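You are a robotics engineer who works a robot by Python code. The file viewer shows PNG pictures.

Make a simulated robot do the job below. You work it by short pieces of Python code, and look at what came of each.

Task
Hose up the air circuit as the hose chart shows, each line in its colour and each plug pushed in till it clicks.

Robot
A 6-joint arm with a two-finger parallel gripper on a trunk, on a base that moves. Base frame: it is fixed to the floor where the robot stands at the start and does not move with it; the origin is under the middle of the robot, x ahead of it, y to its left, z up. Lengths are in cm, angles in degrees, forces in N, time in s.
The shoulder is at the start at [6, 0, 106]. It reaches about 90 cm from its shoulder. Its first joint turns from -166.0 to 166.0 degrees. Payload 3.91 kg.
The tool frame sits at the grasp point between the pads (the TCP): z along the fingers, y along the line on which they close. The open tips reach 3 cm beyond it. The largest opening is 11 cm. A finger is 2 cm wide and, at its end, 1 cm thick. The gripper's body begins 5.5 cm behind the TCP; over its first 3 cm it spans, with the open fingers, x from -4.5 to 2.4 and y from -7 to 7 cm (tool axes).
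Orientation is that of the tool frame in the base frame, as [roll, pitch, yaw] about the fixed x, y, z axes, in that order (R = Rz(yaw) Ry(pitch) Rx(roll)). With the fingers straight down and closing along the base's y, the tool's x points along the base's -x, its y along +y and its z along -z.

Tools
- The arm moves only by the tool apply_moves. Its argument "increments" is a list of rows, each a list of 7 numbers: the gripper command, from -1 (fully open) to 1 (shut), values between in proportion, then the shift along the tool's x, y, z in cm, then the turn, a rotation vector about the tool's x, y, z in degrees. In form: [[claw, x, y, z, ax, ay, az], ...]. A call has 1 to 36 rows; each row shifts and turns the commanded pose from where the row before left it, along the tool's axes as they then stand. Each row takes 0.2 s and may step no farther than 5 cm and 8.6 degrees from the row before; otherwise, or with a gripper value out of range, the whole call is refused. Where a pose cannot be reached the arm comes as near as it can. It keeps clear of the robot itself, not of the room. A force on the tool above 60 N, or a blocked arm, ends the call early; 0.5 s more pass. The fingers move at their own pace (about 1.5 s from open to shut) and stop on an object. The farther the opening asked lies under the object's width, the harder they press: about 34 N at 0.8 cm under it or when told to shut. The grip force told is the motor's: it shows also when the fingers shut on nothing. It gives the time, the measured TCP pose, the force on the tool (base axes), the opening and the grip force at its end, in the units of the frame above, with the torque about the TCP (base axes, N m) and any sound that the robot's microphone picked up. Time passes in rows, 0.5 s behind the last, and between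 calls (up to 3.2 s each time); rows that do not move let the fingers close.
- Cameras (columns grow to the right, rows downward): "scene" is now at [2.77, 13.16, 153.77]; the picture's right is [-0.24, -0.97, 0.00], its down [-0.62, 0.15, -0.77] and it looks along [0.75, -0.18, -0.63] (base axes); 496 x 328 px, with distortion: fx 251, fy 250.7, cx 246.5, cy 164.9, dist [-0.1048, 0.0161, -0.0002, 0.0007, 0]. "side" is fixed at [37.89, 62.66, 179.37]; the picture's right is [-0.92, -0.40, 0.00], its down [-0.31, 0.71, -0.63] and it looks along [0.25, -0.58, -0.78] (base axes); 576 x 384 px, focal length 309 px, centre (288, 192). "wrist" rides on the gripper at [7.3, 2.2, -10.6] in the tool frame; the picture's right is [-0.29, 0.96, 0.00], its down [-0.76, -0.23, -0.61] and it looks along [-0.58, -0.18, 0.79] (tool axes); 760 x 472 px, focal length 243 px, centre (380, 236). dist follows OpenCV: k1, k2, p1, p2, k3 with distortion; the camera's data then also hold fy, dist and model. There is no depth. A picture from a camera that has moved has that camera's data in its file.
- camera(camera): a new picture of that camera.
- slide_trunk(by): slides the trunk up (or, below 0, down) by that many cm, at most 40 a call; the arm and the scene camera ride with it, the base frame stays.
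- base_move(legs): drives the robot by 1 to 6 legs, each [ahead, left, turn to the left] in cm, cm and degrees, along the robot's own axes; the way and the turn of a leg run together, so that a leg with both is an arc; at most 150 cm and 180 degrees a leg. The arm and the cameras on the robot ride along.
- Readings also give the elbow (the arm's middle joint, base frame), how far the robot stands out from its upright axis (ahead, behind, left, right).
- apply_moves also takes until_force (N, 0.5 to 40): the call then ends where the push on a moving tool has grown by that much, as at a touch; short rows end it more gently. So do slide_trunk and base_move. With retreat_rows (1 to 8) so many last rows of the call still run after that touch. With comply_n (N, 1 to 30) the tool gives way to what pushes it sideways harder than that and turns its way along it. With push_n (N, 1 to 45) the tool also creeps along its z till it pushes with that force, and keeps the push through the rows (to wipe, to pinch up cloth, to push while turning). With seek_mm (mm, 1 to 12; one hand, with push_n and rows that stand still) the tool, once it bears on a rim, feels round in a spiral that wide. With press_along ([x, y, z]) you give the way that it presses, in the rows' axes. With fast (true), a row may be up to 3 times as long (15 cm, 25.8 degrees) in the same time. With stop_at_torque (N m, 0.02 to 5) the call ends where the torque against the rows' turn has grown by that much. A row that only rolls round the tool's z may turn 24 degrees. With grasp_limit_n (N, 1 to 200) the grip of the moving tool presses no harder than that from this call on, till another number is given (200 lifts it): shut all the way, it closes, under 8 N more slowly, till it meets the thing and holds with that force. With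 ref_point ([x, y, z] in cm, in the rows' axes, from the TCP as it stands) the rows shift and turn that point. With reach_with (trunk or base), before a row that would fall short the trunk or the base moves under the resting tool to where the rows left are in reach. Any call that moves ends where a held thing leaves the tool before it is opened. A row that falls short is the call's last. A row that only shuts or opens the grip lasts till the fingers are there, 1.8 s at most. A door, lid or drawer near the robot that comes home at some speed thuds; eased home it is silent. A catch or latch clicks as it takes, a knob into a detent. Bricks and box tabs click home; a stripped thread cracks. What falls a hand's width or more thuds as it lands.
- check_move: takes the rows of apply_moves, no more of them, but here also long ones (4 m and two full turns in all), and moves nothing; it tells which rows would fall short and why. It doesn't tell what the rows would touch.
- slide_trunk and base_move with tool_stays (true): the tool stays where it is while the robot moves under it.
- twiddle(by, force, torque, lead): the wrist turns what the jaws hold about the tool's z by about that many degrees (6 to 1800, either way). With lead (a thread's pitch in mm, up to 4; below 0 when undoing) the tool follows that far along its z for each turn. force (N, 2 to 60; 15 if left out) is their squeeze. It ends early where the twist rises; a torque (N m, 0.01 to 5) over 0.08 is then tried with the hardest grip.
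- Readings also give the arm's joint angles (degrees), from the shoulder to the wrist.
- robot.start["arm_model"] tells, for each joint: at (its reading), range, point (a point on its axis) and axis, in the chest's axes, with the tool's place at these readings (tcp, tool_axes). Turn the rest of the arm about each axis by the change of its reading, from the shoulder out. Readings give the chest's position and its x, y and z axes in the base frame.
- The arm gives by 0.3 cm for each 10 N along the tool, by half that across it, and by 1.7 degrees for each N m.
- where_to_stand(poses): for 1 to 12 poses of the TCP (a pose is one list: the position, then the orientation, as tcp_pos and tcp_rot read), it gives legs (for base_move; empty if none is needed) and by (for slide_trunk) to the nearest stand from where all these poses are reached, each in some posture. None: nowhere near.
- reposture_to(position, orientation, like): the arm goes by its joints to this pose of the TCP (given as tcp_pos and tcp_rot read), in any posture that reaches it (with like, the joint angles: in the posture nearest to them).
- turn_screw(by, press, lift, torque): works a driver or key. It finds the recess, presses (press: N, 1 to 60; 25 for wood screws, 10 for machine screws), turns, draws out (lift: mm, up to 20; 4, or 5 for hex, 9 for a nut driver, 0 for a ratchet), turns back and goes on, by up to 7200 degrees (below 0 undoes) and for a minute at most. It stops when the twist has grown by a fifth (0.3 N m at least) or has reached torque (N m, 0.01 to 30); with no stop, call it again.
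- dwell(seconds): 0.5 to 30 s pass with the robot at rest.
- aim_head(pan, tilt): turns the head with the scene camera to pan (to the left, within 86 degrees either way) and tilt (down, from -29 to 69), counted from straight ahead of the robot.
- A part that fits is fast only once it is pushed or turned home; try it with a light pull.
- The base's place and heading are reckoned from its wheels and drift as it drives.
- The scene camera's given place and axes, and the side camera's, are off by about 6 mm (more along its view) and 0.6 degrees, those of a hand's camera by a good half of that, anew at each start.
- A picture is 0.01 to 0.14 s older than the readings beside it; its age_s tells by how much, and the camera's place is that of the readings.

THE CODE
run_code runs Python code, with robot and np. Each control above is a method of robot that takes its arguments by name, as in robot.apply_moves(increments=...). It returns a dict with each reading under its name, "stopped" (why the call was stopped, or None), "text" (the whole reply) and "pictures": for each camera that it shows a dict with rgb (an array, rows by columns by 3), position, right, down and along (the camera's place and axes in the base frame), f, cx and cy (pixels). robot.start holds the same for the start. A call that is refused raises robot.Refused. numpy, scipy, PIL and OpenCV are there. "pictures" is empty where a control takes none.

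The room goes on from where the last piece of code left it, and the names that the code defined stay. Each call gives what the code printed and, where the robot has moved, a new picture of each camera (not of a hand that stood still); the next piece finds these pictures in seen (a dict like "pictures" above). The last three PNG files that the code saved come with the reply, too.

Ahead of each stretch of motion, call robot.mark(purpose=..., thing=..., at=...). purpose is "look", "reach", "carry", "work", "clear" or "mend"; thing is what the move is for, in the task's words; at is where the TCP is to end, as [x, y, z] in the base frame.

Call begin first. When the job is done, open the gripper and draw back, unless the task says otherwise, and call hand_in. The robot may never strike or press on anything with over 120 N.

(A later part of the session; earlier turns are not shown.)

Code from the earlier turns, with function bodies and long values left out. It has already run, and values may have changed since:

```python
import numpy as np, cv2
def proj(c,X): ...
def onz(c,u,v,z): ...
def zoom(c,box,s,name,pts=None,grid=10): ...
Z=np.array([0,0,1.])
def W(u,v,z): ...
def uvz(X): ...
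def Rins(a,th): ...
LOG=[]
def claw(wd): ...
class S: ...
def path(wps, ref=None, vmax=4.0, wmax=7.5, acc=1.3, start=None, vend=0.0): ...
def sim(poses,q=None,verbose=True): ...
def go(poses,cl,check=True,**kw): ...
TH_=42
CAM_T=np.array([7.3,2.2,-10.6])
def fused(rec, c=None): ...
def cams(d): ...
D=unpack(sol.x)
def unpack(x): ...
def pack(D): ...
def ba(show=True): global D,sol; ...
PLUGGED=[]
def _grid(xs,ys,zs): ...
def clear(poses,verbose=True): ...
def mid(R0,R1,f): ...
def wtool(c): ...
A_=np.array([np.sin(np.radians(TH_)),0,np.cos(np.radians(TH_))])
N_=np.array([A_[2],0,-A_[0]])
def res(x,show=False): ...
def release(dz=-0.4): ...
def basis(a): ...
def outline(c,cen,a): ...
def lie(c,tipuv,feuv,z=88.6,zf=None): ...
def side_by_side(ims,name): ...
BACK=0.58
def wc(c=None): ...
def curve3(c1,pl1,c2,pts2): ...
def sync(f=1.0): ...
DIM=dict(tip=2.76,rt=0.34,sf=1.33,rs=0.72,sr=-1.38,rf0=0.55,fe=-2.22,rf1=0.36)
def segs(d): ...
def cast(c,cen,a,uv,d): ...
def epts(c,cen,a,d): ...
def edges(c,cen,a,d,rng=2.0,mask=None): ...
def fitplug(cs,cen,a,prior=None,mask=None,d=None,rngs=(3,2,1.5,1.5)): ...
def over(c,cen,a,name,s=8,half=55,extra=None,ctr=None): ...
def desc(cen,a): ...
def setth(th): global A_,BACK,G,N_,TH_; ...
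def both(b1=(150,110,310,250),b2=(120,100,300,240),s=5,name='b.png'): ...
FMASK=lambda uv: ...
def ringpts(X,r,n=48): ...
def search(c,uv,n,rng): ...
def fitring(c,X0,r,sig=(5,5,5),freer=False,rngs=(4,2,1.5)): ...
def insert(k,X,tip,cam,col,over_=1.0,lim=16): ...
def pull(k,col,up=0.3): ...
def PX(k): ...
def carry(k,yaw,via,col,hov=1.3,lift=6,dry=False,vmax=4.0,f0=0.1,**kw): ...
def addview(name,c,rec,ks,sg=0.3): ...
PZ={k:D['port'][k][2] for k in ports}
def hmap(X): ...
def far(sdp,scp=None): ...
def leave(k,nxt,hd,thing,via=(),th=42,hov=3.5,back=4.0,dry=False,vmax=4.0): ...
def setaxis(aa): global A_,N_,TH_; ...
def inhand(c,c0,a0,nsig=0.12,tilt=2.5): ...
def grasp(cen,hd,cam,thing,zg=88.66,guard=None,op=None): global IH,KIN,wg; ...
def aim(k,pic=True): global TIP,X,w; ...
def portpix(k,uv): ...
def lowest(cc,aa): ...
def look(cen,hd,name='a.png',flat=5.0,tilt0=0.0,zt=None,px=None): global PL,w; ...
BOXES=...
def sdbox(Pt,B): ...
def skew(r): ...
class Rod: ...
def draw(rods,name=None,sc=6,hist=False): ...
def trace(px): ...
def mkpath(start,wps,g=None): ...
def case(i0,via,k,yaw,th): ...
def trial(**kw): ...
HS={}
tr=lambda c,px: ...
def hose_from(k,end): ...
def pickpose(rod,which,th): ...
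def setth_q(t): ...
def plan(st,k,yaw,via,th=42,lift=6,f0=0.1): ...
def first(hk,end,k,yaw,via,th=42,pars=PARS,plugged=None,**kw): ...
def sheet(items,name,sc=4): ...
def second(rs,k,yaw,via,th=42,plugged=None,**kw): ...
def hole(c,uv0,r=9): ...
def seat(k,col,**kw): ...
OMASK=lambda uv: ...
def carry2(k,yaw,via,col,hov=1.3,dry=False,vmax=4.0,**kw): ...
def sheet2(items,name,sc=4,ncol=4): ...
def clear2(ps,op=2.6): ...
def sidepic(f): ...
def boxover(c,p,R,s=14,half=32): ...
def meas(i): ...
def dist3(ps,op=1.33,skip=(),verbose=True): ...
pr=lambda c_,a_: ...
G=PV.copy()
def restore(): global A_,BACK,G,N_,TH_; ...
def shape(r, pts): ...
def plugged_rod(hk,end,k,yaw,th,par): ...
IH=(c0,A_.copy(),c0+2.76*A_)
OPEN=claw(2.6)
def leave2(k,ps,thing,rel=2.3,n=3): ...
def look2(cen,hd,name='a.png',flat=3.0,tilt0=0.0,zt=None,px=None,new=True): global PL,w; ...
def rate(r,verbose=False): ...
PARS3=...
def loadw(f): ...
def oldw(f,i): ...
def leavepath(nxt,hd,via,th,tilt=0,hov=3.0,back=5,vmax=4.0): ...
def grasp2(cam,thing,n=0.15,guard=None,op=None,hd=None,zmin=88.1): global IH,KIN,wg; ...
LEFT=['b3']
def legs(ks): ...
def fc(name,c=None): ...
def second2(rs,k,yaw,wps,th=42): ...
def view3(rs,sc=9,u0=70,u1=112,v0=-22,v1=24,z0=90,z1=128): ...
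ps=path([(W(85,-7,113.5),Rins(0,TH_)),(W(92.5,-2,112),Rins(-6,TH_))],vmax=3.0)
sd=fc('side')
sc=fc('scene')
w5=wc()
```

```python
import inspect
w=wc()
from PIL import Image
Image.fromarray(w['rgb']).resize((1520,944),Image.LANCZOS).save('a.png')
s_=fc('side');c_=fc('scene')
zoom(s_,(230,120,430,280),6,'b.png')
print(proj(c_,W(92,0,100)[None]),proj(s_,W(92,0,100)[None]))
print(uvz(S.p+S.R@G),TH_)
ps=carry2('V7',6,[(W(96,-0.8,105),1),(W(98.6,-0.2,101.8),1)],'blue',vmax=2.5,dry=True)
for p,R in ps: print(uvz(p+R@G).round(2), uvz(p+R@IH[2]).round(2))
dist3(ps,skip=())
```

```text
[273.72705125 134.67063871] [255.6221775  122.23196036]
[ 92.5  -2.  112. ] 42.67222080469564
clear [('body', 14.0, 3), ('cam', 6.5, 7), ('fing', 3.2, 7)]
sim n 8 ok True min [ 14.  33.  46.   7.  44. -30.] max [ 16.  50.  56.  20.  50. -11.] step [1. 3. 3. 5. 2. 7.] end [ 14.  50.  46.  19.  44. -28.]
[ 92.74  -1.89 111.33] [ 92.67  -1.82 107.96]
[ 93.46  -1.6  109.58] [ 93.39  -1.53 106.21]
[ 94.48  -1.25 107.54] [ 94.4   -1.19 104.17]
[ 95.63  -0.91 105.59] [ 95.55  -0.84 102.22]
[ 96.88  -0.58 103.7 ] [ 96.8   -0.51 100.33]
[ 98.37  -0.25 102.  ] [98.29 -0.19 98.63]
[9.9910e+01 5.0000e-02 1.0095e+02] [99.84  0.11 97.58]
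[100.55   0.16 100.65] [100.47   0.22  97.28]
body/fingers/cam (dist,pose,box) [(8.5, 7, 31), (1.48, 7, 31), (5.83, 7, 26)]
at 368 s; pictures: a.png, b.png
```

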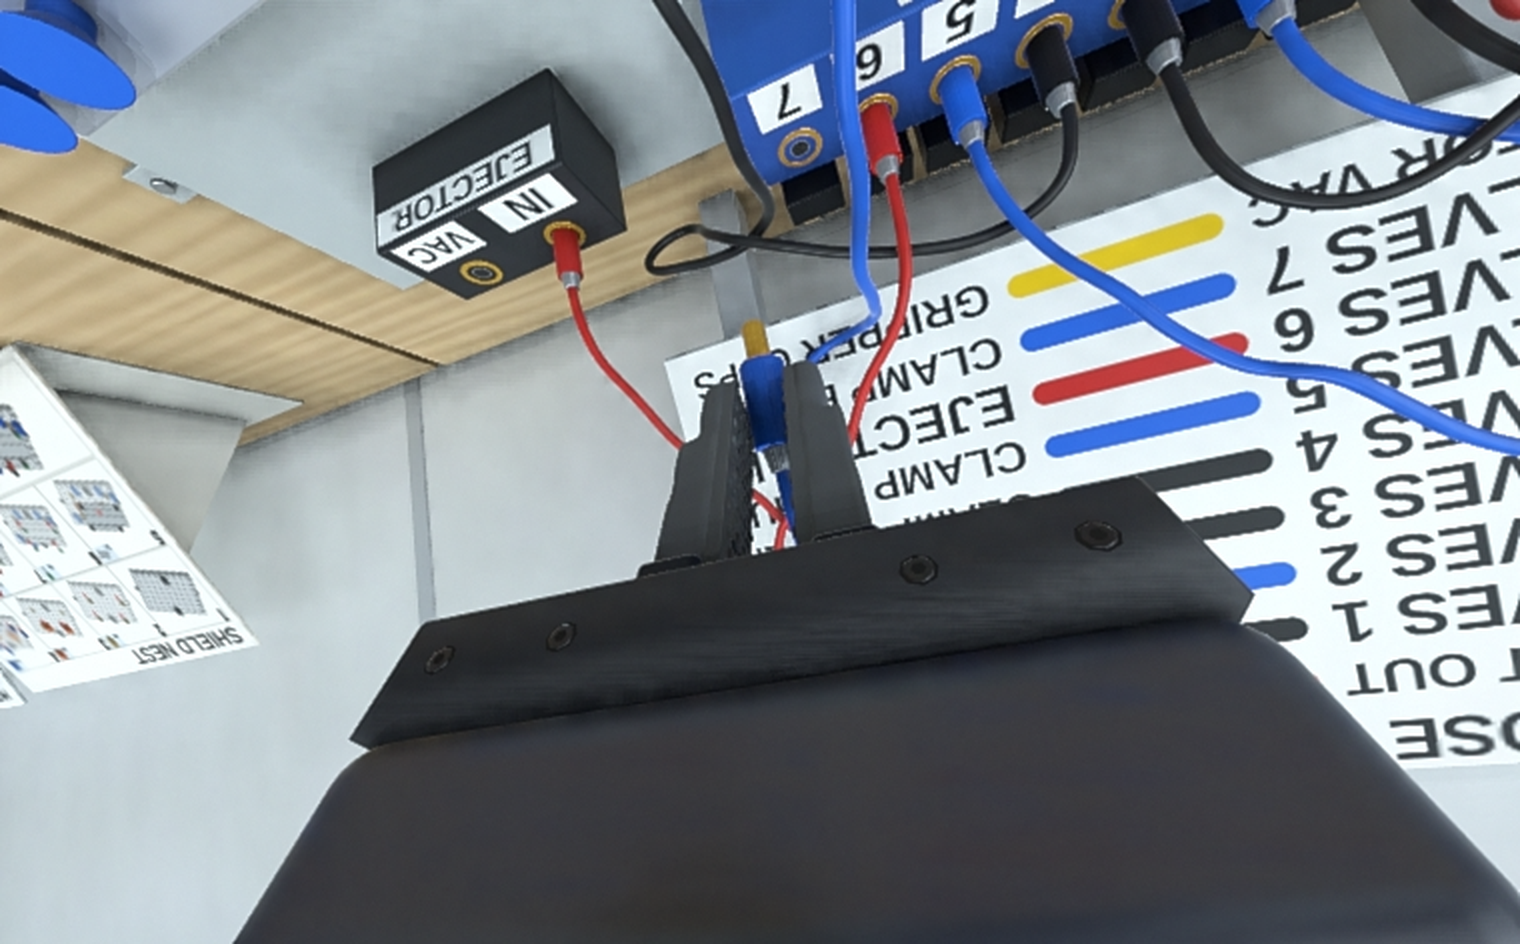

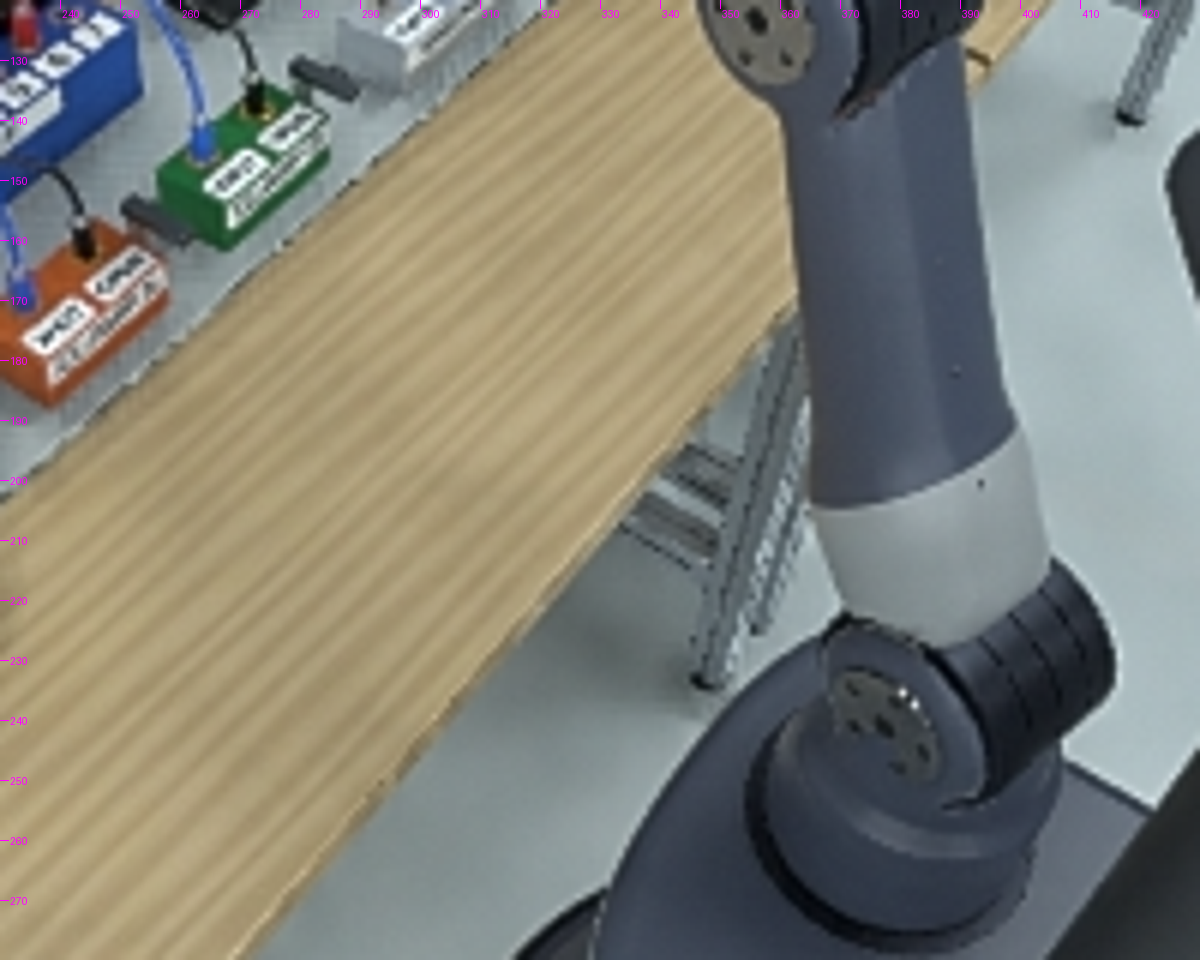

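```python
r=carry2('V7',6,[(W(96,-0.8,105),1),(W(98.6,-0.2,101.8),1)],'blue',vmax=2.5,until_force=25)
print(r['text'][:600])
Image.fromarray(w['rgb']).resize((1520,944),Image.LANCZOS).save('b.png')
```

```text
clear [('body', 14.0, 3), ('cam', 6.5, 7), ('fing', 3.2, 7)]
sim n 8 ok True min [ 14.  33.  46.   7.  44. -30.] max [ 16.  50.  56.  20.  50. -11.] step [1. 3. 3. 5. 2. 7.] end [ 14.  50.  46.  19.  44. -28.]
sim n 8 ok True min [ 14.  33.  46.   7.  44. -30.] max [ 16.  50.  56.  20.  50. -11.] step [1. 3. 3. 5. 2. 7.] end [ 14.  50.  46.  19.  44. -28.]
#135 t374.6 tcp(uvz) [ 9.8340e+01 -1.0000e-01  1.0199e+02] err [-0.01 -0.03 -0.14] [ 0.   0.6 -0.1] F [-2.1 -0.3  0.6] T [-0.02 -0.04 -0.01] w 1.31 33.8 q [ 13.7  49.9  46.5  18.3  44.5 -27.8] chestz 98.3 stop: None ["joints allow a turn about the tool's z of: [200.0, -140.0]", 'stops so far: 1, the hardest at 64 N']
in hand: centre s 0.64 n 0.05 | tip s 3.40 n 0.10 y -0.02 | angle 43.7 yaw -0.7 rms 0.45
port [100.47   0.31  96.02] vs map [0.   0.08 0.04] r 1.153 n 48 tip [1.0046e+02 9.0000e-02 9.7170e+01] G [1.0055e+02 5.0000e-02 1.0055e+02]
clock: 374.6
tcp_pos: [95.48, -23.55, 101.99]
tcp_rot: [179.9, 42.1, 172.0]
wrist_force: [-2.1, 0.2, 0.6]
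torque: [-0.03, -0.03, -0.01]
gripper_width: 1.31
gripper_force: 33.8
joint angles: [13.7, 49.9, 0.0, 46.5, 18.3, 44.5, -27.8]
elbow: [52.22, -6.39, 123.89]
joints allow a turn about the tool's z of: [200.0, -140.0]
trunk travel left (down, up): [-42.3, 16.7]
robot x, y, heading: [23.58, 6.6, -13.8]
stands out: [79.9, 29.6, 29.6, 29.6]
chest position: [23.41, 6.72, 98.3]
chest axes: [[0.9723, -0.2337, -0.001], [0.2337, 0.9723, -0.0001], [0.001, -0.0001, 1.0]]
head pan, tilt: [-13.8, 39.4]
at 376 s; pictures: scene, wrist, side, a.png, b.png
```

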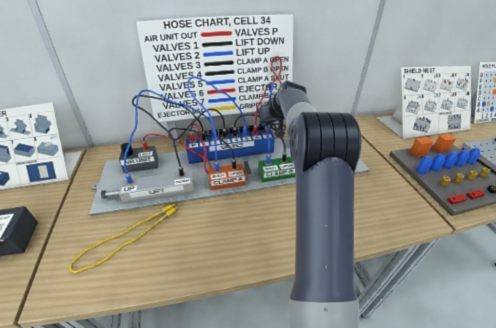

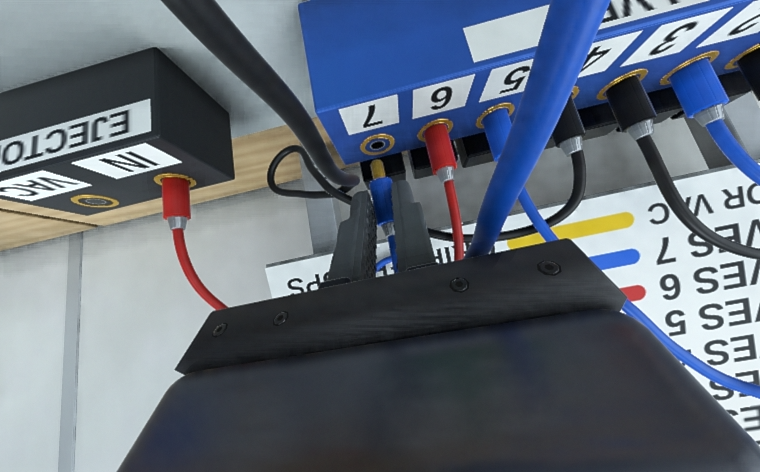

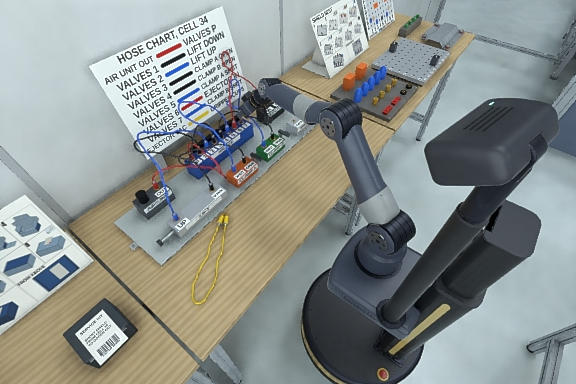

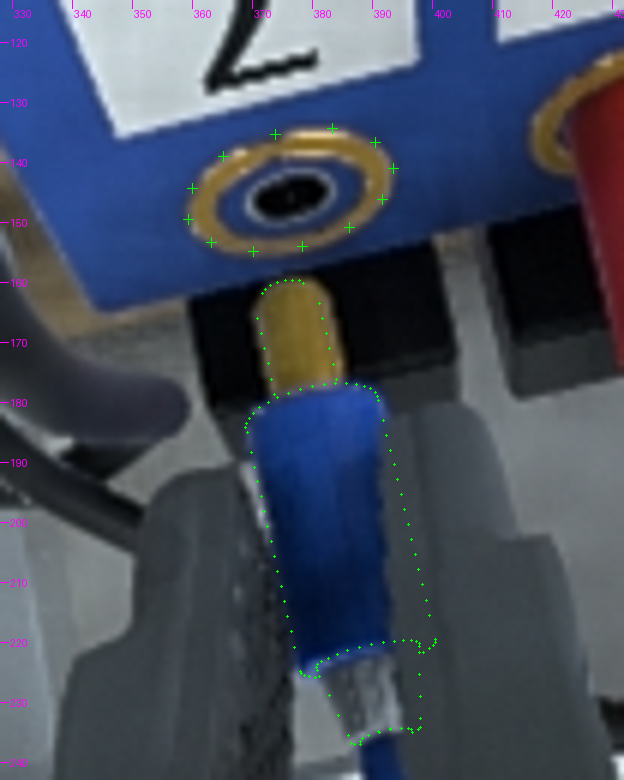

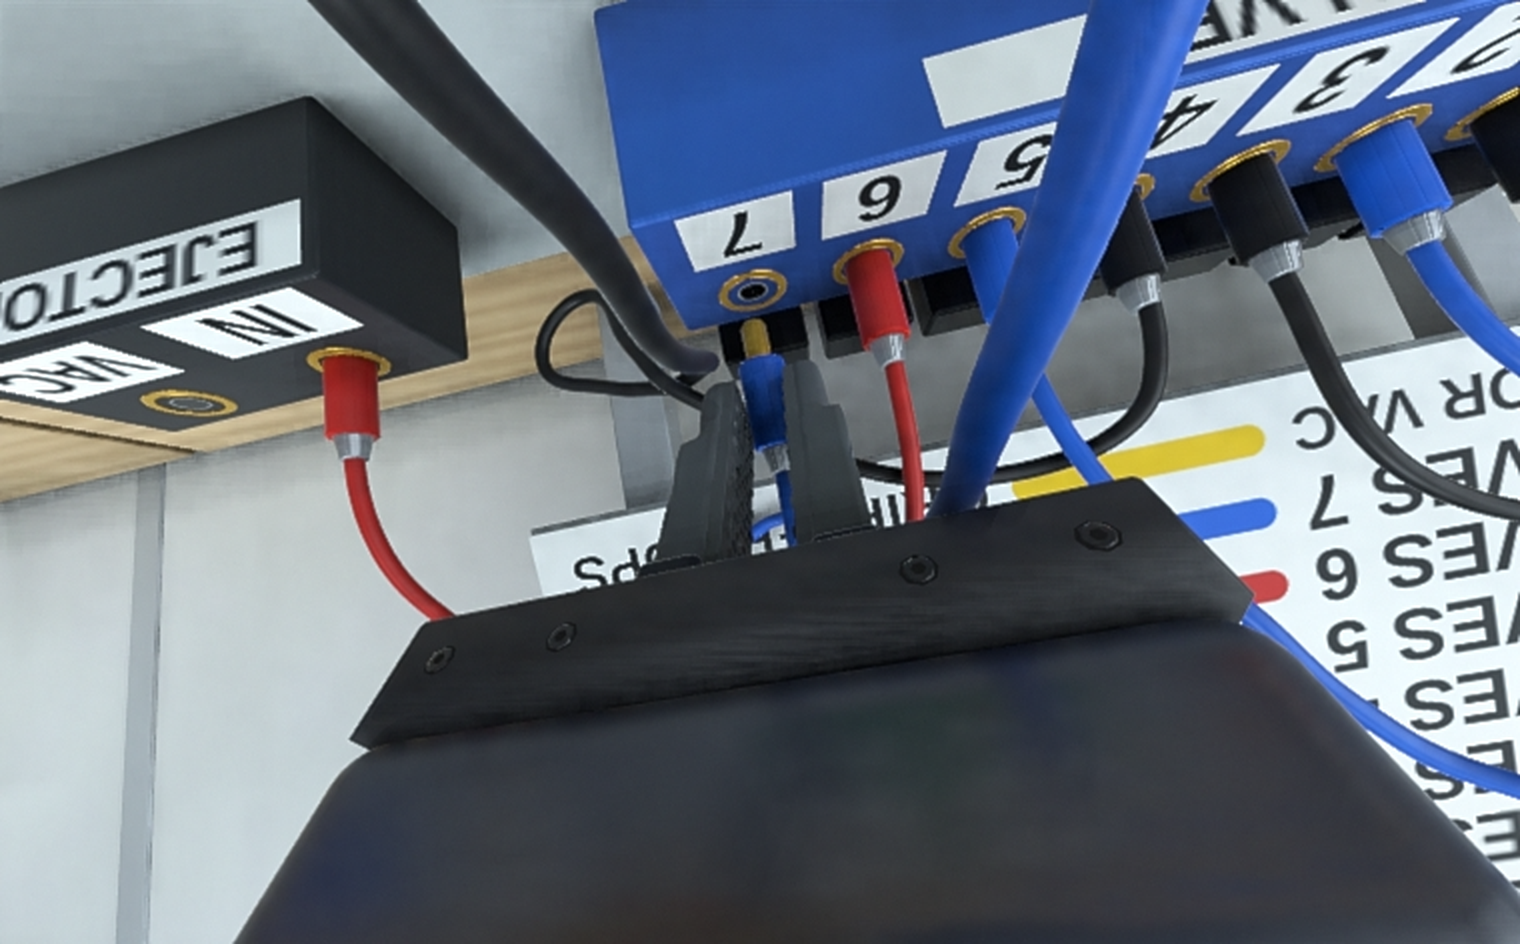

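```python
r=seat('V7','blue',over_=0.9)
print(PLUGGED)
```

```text
shift [-0.15  0.2   0.  ] height 1.14
sim n 13 ok True min [ 13.  50.  46.  18.  39. -31.] max [ 14.  51.  50.  21.  44. -28.] step [0. 0. 1. 1. 1. 1.] end [ 13.  51.  50.  21.  39. -31.]
#136 t379.7 tcp(uvz) [ 9.815e+01 -5.000e-02  9.944e+01] err [-0.05 -0.18  0.75] [ 0.  -0.8 -0.3] F [-0.   2.2 14.5] T [ 0.12 -0.32  0.02] w 1.31 34.4 q [ 13.7  50.5  50.7  21.2  39.  -30.9] chestz 98.22 stop: None ["joints allow a turn about the tool's z of: [200.0, -140.0]", 'heard: snap', 'stops so far: 1, the hardest at 64 N']
short of seat by -0.07
#137 t380.8 tcp(uvz) [98.09 -0.   99.48] err [-0.11 -0.14 -0.46] [ 0.2  0.4 -0.1] F [ 0.2  2.3 -3.1] T [ 0.08 -0.03 -0.03] w 1.31 33.9 q [ 13.6  50.6  49.6  20.   40.9 -29.7] chestz 98.28 stop: None ["joints allow a turn about the tool's z of: [200.0, -140.0]", 'stops so far: 1, the hardest at 64 N']
rose by 0.04
['P', 'OUT', 'DOWN', 'V1', 'UP', 'V2', 'AO', 'V3', 'BO', 'V4', 'AS', 'V5', 'IN', 'V6', 'BS', 'V7']
at 381 s; pictures: scene, wrist, side, a.png
```

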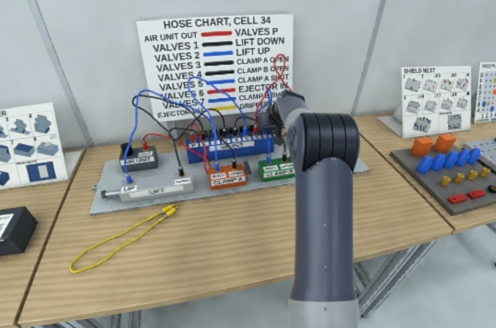

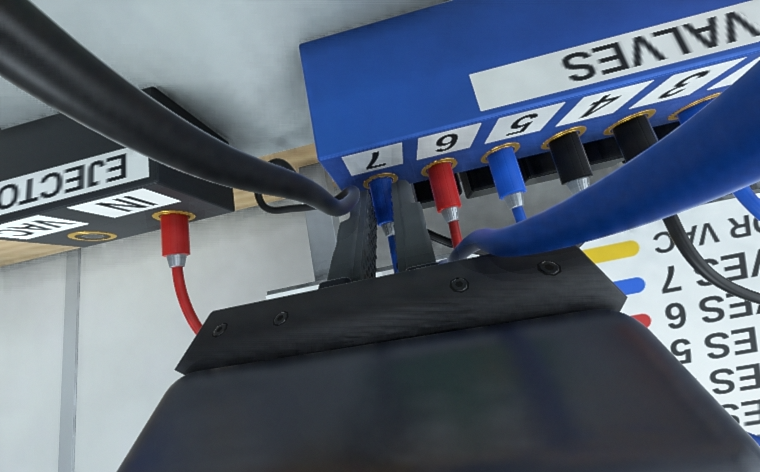

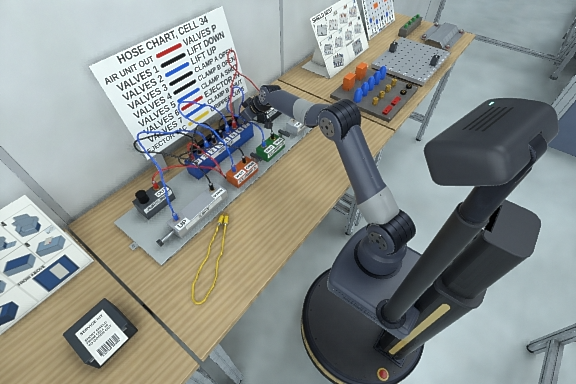

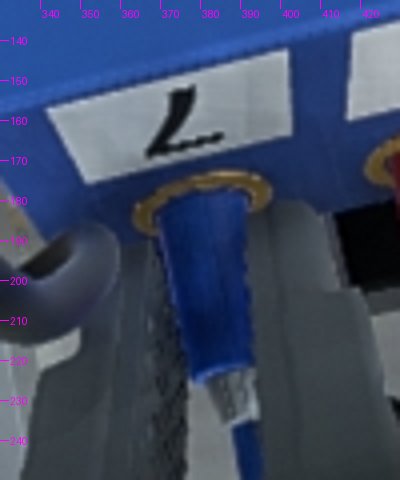

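```python
s_=fc('side');c_=fc('scene')
zoom(s_,(180,200,260,310),9,'a.png')
zoom(c_,(60,190,200,290),8,'b.png')
zoom(s_,(208,206,240,238),28,'c.png')
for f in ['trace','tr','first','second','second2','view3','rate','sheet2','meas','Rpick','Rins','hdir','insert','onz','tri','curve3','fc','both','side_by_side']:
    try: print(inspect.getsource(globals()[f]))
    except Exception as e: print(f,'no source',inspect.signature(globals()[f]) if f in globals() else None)
print(PARS3)
```

```text
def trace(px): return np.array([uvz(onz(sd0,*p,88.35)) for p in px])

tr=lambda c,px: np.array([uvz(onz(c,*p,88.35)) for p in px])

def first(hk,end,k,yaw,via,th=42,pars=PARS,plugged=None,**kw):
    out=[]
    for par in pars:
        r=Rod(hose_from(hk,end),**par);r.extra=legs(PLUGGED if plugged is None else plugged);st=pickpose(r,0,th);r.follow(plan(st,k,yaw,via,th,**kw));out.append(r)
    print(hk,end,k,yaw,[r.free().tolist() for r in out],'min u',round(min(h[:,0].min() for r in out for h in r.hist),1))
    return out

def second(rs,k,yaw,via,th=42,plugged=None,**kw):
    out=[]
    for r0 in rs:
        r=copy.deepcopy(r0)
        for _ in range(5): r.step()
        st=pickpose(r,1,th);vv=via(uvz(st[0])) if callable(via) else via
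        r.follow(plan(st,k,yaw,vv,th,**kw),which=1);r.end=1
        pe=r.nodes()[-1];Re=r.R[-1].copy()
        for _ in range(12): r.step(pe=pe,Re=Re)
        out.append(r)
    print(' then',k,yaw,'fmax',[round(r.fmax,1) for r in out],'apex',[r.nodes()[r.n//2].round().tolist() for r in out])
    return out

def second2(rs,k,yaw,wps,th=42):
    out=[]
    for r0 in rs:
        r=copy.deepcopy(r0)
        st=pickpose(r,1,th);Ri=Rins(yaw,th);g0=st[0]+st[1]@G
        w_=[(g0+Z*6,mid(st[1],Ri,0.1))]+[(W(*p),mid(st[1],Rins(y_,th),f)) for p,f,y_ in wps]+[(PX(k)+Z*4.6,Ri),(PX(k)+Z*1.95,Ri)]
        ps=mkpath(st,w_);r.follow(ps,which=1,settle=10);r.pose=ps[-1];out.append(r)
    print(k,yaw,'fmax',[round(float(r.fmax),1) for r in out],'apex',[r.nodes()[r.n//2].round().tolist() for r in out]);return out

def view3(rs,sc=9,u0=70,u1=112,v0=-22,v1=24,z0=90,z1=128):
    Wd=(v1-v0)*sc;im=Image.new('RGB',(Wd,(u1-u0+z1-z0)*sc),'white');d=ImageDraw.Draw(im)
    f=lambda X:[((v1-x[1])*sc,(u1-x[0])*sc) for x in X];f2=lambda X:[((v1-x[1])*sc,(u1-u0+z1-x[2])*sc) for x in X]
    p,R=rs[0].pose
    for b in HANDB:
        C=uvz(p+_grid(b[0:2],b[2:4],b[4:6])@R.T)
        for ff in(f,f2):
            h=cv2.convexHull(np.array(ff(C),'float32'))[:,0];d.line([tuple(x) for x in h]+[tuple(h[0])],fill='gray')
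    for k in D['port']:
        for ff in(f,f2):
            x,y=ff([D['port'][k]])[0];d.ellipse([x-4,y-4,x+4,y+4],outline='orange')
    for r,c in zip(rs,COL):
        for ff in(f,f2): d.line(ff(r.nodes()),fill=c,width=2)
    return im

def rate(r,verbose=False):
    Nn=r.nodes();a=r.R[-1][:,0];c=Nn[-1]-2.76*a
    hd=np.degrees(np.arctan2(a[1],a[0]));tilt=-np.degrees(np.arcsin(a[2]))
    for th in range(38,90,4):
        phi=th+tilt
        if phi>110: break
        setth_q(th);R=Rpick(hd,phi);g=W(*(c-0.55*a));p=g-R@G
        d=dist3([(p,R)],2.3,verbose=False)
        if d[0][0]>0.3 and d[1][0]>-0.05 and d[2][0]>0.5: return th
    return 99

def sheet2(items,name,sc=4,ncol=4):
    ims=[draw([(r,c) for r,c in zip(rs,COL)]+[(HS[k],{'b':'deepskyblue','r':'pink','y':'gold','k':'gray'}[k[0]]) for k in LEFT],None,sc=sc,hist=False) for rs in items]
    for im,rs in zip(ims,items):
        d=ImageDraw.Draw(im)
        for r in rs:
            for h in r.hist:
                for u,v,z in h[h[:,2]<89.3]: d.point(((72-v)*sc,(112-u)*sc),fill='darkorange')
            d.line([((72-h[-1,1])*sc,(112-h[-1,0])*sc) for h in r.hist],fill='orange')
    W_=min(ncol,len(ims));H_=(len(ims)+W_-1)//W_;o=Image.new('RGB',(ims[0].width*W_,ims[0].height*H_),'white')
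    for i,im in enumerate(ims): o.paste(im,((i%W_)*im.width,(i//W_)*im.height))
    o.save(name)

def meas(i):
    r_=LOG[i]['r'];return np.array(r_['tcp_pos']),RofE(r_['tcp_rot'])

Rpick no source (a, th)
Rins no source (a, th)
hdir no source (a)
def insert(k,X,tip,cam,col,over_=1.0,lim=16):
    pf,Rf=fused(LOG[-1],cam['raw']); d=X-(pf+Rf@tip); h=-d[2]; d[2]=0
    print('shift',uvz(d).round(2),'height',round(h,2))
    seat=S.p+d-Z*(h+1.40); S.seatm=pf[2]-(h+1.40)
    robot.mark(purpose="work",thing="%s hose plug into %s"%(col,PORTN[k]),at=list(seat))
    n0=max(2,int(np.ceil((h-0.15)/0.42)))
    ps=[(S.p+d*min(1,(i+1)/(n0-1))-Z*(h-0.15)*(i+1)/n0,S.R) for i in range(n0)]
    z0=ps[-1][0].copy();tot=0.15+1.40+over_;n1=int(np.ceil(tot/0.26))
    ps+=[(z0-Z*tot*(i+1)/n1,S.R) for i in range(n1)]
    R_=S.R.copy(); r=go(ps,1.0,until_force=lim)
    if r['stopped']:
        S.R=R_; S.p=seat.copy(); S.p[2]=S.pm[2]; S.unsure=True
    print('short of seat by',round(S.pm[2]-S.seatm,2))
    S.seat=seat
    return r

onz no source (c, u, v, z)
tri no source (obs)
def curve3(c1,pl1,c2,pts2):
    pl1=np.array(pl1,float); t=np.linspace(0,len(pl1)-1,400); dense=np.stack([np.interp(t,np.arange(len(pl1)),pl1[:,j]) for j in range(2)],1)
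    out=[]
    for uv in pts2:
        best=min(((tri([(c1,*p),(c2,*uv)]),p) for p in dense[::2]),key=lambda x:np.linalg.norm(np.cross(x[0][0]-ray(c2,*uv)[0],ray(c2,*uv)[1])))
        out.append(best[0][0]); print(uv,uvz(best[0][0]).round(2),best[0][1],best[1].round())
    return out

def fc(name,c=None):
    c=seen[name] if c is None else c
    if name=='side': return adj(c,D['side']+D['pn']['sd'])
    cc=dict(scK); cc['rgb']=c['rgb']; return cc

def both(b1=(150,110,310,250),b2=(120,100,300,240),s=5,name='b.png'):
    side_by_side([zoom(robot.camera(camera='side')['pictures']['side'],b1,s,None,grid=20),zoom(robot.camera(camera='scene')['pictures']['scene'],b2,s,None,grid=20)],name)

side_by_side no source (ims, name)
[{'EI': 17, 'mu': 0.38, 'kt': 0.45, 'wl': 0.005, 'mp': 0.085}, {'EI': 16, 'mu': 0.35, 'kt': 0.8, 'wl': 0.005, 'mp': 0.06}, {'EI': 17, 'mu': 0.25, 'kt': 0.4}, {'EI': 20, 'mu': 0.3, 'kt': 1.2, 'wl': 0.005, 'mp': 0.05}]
at 381 s; pictures: a.png, b.png, c.png
```

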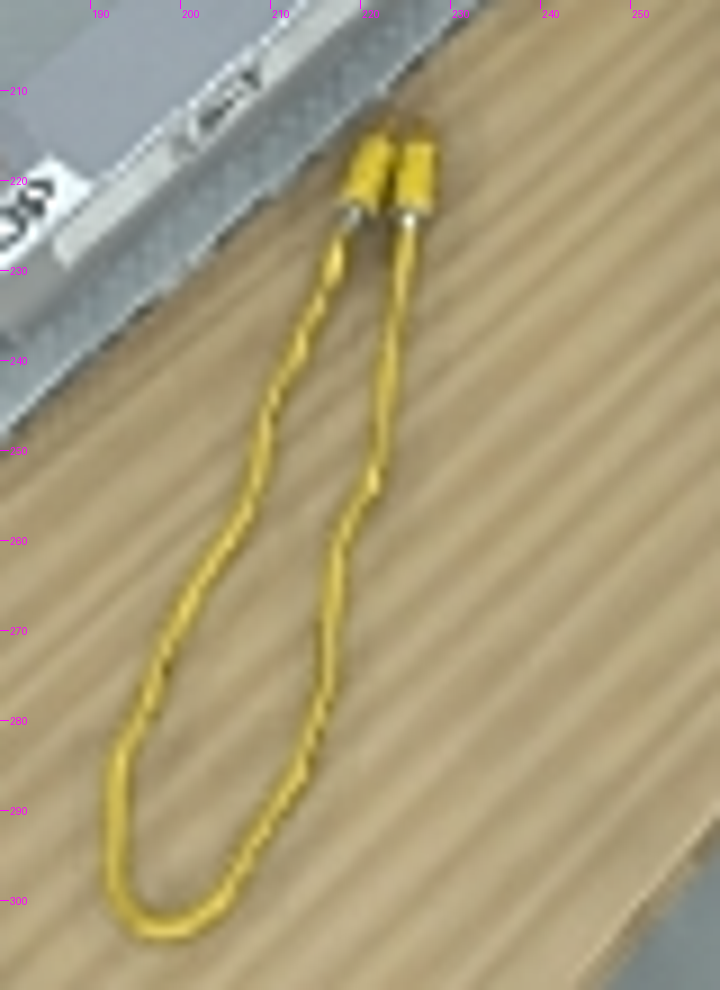

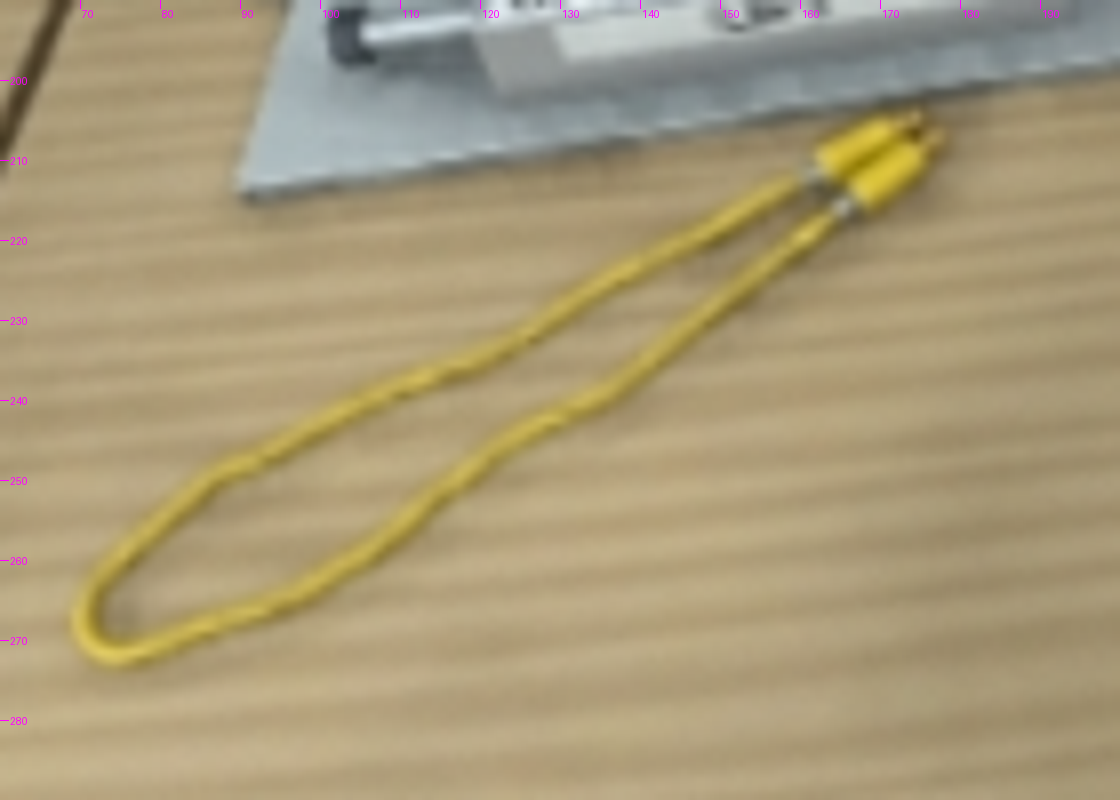

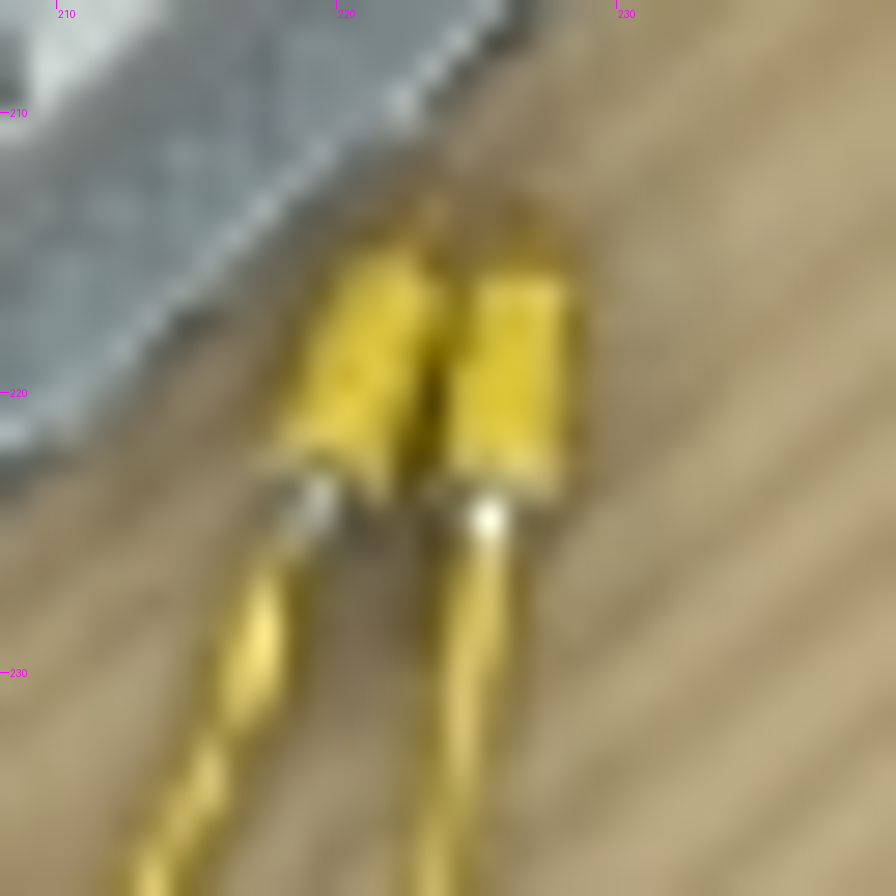

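```python
def pz(c,p,z=88.78): return uvz(onz(c,*p,z))
# side px (pixel centres)
A_f,A_r=(222.2,215.0),(219.6,222.0)
B_f,B_r=(226.3,215.3),(225.3,222.6)
for nm,f,r_ in(('A(left/back)',A_f,A_r),('B(right/front)',B_f,B_r)):
    F_,R_=pz(s_,f),pz(s_,r_);d=F_-R_
    print(nm,F_.round(2),R_.round(2),((F_+R_)/2).round(2),'hd',np.degrees(np.arctan2(d[1],d[0])).round(1),np.linalg.norm(d).round(2))
for nm,f,r_ in(('A',(170.6,205.7),(162.3,210.2)),('B',(174.2,208.6),(166.4,214.0))):
    F_,R_=pz(c_,f),pz(c_,r_);d=F_-R_
    print(nm,F_.round(2),R_.round(2),((F_+R_)/2).round(2),'hd',np.degrees(np.arctan2(d[1],d[0])).round(1),np.linalg.norm(d).round(2))
px=[(223,212.6),(219.6,222),(216.8,229),(213,238),(209.3,246),(208,254),(205,260),(200,267.5),(197,275),(193,283),(192.2,291),(192.6,298),(195,302),(198.5,303),(203.5,300),(208,293),(213,285.5),(216,276),(216,268),(217.5,259),(221,253.5),(222.5,243),(224.3,230),(225.3,222.6),(226.6,212.8)]
Y=tr(s_,px);print(Y.round(1));print(np.linalg.norm(np.diff(Y,axis=0),axis=1).sum())
print(HS['y'].round(1), np.linalg.norm(np.diff(HS['y'],axis=0),axis=1).sum())
print(DIM,OPEN,BACK,G,A_,N_,TH_)
for i,b in enumerate(BOXES): print(i,b)
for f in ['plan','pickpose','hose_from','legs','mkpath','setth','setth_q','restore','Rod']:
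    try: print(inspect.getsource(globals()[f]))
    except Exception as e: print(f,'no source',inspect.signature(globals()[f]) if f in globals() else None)
```

```text
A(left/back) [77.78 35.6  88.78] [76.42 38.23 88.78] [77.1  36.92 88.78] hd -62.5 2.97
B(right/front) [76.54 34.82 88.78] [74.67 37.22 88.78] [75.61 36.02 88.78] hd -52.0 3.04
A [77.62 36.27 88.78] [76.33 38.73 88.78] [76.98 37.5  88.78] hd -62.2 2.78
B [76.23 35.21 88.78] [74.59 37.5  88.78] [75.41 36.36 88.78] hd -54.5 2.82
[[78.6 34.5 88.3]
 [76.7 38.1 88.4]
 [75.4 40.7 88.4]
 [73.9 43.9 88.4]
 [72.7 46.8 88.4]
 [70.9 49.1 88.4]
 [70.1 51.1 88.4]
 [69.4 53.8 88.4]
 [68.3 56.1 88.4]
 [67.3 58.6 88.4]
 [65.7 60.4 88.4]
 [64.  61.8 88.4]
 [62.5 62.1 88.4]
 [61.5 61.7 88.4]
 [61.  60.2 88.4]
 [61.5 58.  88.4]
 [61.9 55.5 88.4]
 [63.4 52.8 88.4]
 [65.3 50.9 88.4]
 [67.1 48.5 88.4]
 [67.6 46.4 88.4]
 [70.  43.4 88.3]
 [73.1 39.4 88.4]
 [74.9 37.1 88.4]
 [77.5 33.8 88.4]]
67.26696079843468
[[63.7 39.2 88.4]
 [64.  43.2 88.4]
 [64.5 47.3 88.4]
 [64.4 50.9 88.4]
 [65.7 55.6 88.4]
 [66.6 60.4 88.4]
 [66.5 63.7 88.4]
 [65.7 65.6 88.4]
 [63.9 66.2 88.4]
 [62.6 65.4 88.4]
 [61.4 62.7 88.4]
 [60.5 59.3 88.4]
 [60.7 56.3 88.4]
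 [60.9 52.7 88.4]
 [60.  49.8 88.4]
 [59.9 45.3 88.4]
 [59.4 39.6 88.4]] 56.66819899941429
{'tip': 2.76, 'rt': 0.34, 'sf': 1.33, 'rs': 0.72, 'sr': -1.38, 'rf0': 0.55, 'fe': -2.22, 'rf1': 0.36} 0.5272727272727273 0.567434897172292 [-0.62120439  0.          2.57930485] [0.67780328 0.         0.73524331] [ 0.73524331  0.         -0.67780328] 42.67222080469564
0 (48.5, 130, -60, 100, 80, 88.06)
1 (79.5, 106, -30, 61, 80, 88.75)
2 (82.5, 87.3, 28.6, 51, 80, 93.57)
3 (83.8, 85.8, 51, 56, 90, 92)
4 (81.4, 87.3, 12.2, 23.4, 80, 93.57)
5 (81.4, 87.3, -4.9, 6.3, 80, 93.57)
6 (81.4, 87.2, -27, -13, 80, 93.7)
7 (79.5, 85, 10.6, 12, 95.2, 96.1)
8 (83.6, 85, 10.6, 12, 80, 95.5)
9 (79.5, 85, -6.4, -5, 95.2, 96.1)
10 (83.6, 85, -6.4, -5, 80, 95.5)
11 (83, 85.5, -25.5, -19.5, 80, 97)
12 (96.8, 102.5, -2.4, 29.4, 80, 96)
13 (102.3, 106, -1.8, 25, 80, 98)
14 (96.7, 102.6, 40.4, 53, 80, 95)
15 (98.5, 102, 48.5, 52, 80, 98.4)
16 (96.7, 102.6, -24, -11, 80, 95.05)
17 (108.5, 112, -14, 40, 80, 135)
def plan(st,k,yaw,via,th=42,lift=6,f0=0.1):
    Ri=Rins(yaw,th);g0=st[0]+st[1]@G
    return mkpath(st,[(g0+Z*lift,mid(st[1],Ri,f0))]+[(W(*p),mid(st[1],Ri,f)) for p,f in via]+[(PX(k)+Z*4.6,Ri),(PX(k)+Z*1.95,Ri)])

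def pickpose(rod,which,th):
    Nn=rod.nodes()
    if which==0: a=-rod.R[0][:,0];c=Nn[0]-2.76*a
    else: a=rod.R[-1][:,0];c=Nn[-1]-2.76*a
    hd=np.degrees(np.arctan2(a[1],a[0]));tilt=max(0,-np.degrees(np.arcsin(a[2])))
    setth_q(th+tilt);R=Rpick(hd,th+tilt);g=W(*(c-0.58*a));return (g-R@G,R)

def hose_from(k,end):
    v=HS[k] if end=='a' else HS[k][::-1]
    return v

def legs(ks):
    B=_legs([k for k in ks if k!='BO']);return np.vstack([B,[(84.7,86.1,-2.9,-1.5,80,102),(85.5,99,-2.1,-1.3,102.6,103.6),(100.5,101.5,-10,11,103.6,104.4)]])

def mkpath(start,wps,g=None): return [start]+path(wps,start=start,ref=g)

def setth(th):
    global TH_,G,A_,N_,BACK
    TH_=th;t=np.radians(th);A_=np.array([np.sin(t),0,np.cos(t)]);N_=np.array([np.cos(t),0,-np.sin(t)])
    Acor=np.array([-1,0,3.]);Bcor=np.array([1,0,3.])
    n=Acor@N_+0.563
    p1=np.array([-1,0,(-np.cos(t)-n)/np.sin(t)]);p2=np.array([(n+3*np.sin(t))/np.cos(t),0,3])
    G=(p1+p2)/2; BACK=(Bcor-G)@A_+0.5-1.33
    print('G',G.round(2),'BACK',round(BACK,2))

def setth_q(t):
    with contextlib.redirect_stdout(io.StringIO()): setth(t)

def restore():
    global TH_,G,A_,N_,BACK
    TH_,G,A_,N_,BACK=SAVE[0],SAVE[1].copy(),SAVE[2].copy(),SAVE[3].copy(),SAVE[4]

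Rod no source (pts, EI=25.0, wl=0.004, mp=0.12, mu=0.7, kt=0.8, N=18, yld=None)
at 381 s; pictures: none, as the robot has not moved
```

```python
SAVE=(TH_,G.copy(),A_.copy(),N_.copy(),BACK)
r_=Rod(HS['y'],**PARS3[0]);print(r_.nodes().round(1))
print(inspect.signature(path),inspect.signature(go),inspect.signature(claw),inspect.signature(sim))
print({k:np.round(v,2).tolist() for k,v in D['port'].items()},PZ,LEFT)
for L in LOG[95:]:
    r0=L['r'];print(L.get('i',''),uvz(np.array(r0['tcp_pos'])).round(1),round(r0['gripper_width'],2),end=' | ')
```

```text
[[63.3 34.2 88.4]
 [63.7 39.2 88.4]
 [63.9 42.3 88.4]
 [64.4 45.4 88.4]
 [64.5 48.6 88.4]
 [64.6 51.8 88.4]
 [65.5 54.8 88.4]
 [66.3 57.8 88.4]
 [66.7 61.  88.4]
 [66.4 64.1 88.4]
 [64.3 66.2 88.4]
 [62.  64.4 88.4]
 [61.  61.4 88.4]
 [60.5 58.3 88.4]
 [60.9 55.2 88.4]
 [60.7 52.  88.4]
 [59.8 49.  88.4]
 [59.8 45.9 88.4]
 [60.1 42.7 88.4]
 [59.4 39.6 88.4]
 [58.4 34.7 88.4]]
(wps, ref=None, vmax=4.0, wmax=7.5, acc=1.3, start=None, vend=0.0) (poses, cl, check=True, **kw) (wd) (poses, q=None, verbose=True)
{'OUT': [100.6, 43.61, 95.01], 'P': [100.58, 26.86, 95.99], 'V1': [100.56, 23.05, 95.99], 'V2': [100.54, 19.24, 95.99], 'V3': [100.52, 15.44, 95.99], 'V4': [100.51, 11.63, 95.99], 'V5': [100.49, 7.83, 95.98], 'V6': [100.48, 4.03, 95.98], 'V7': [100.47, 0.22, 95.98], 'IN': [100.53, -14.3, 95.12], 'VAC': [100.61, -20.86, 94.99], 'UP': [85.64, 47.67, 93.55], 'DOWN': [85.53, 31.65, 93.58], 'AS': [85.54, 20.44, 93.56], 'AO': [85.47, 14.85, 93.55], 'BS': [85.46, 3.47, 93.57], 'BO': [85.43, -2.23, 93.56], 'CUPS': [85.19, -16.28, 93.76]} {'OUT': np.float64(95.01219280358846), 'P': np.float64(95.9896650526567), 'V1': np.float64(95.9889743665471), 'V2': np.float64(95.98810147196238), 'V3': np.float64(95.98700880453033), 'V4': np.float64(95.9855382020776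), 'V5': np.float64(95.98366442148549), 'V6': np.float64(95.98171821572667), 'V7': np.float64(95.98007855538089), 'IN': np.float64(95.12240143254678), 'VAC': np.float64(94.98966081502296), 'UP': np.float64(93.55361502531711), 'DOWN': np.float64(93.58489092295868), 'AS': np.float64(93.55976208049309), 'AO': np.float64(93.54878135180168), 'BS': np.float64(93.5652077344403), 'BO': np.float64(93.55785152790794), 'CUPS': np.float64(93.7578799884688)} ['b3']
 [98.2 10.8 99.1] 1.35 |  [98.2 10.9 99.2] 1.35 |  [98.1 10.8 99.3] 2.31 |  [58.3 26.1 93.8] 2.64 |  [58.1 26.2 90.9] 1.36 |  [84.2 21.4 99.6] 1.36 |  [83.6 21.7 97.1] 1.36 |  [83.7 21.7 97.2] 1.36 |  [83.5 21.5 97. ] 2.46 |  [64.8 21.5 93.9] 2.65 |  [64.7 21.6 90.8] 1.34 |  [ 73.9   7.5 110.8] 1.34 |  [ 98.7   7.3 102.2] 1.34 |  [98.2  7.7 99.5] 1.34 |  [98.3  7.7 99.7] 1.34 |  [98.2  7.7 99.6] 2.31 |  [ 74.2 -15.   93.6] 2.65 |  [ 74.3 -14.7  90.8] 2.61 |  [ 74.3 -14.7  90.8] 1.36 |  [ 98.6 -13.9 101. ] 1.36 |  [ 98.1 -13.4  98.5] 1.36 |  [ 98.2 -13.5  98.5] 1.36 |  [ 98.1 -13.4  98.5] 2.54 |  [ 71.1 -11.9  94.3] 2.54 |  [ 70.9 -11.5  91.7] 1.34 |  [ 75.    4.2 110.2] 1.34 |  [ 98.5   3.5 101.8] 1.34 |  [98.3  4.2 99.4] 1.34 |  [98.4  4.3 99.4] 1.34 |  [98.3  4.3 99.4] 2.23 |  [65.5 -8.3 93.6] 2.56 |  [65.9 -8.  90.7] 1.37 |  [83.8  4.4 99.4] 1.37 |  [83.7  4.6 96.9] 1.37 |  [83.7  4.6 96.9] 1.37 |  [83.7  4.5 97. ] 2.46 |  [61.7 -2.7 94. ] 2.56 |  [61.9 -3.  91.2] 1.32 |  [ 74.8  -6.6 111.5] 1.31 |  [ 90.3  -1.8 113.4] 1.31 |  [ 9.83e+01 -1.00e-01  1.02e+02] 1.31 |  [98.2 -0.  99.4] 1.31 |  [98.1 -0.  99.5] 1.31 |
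at 381 s; pictures: none, as the robot has not moved
```

```python
cA=np.array([77.08,37.1,88.78]);cB=np.array([75.55,36.15,88.78])
hA=np.array([np.cos(np.radians(-62)),np.sin(np.radians(-62)),0]);hB=np.array([np.cos(np.radians(-53)),np.sin(np.radians(-53)),0])
Yp=np.vstack([cA-2.22*hA,cA-4.3*hA,Y[3:22],cB-4.3*hB,cB-2.22*hB]);Yp[:,2]=88.4
HS['y']=Yp;LEFT=[]
print(np.linalg.norm(np.diff(Yp,axis=0),axis=1).sum())
import time
t0=time.time()
vias=[[((68,20,97),0.3),((68,0,99),0.6),((76,-13,101),0.95)],
      [((66,25,97),0.2),((62,5,98),0.4),((66,-12,100),0.8),((76,-15,101),1)]]
items=[]
for end in 'ab':
    for via in vias:
        items.append(first('y',end,'CUPS',-38,via,pars=PARS3[:2]))
restore()
sheet2(items,'a.png',sc=4,ncol=2);print(time.time()-t0)
```

```text
56.84468252631898
y a CUPS -38 [[78.0, -17.5, 89.1, -101.2, 13.0], [77.7, -18.1, 89.0, -100.3, 10.3]] min u 61.2
y a CUPS -38 [[78.7, 22.2, 88.8, 92.9, -0.2], [78.7, 20.2, 88.8, 89.8, -0.2]] min u 49.3
y b CUPS -38 [[78.4, 21.1, 88.8, 75.1, 1.0], [78.5, -21.9, 88.8, -86.4, 0.1]] min u 50.1
y b CUPS -38 [[78.3, 25.0, 88.9, 81.2, 2.1], [78.6, 25.2, 88.9, 84.7, 4.3]] min u 48.0
64.27192711830139
at 381 s; pictures: a.png
```

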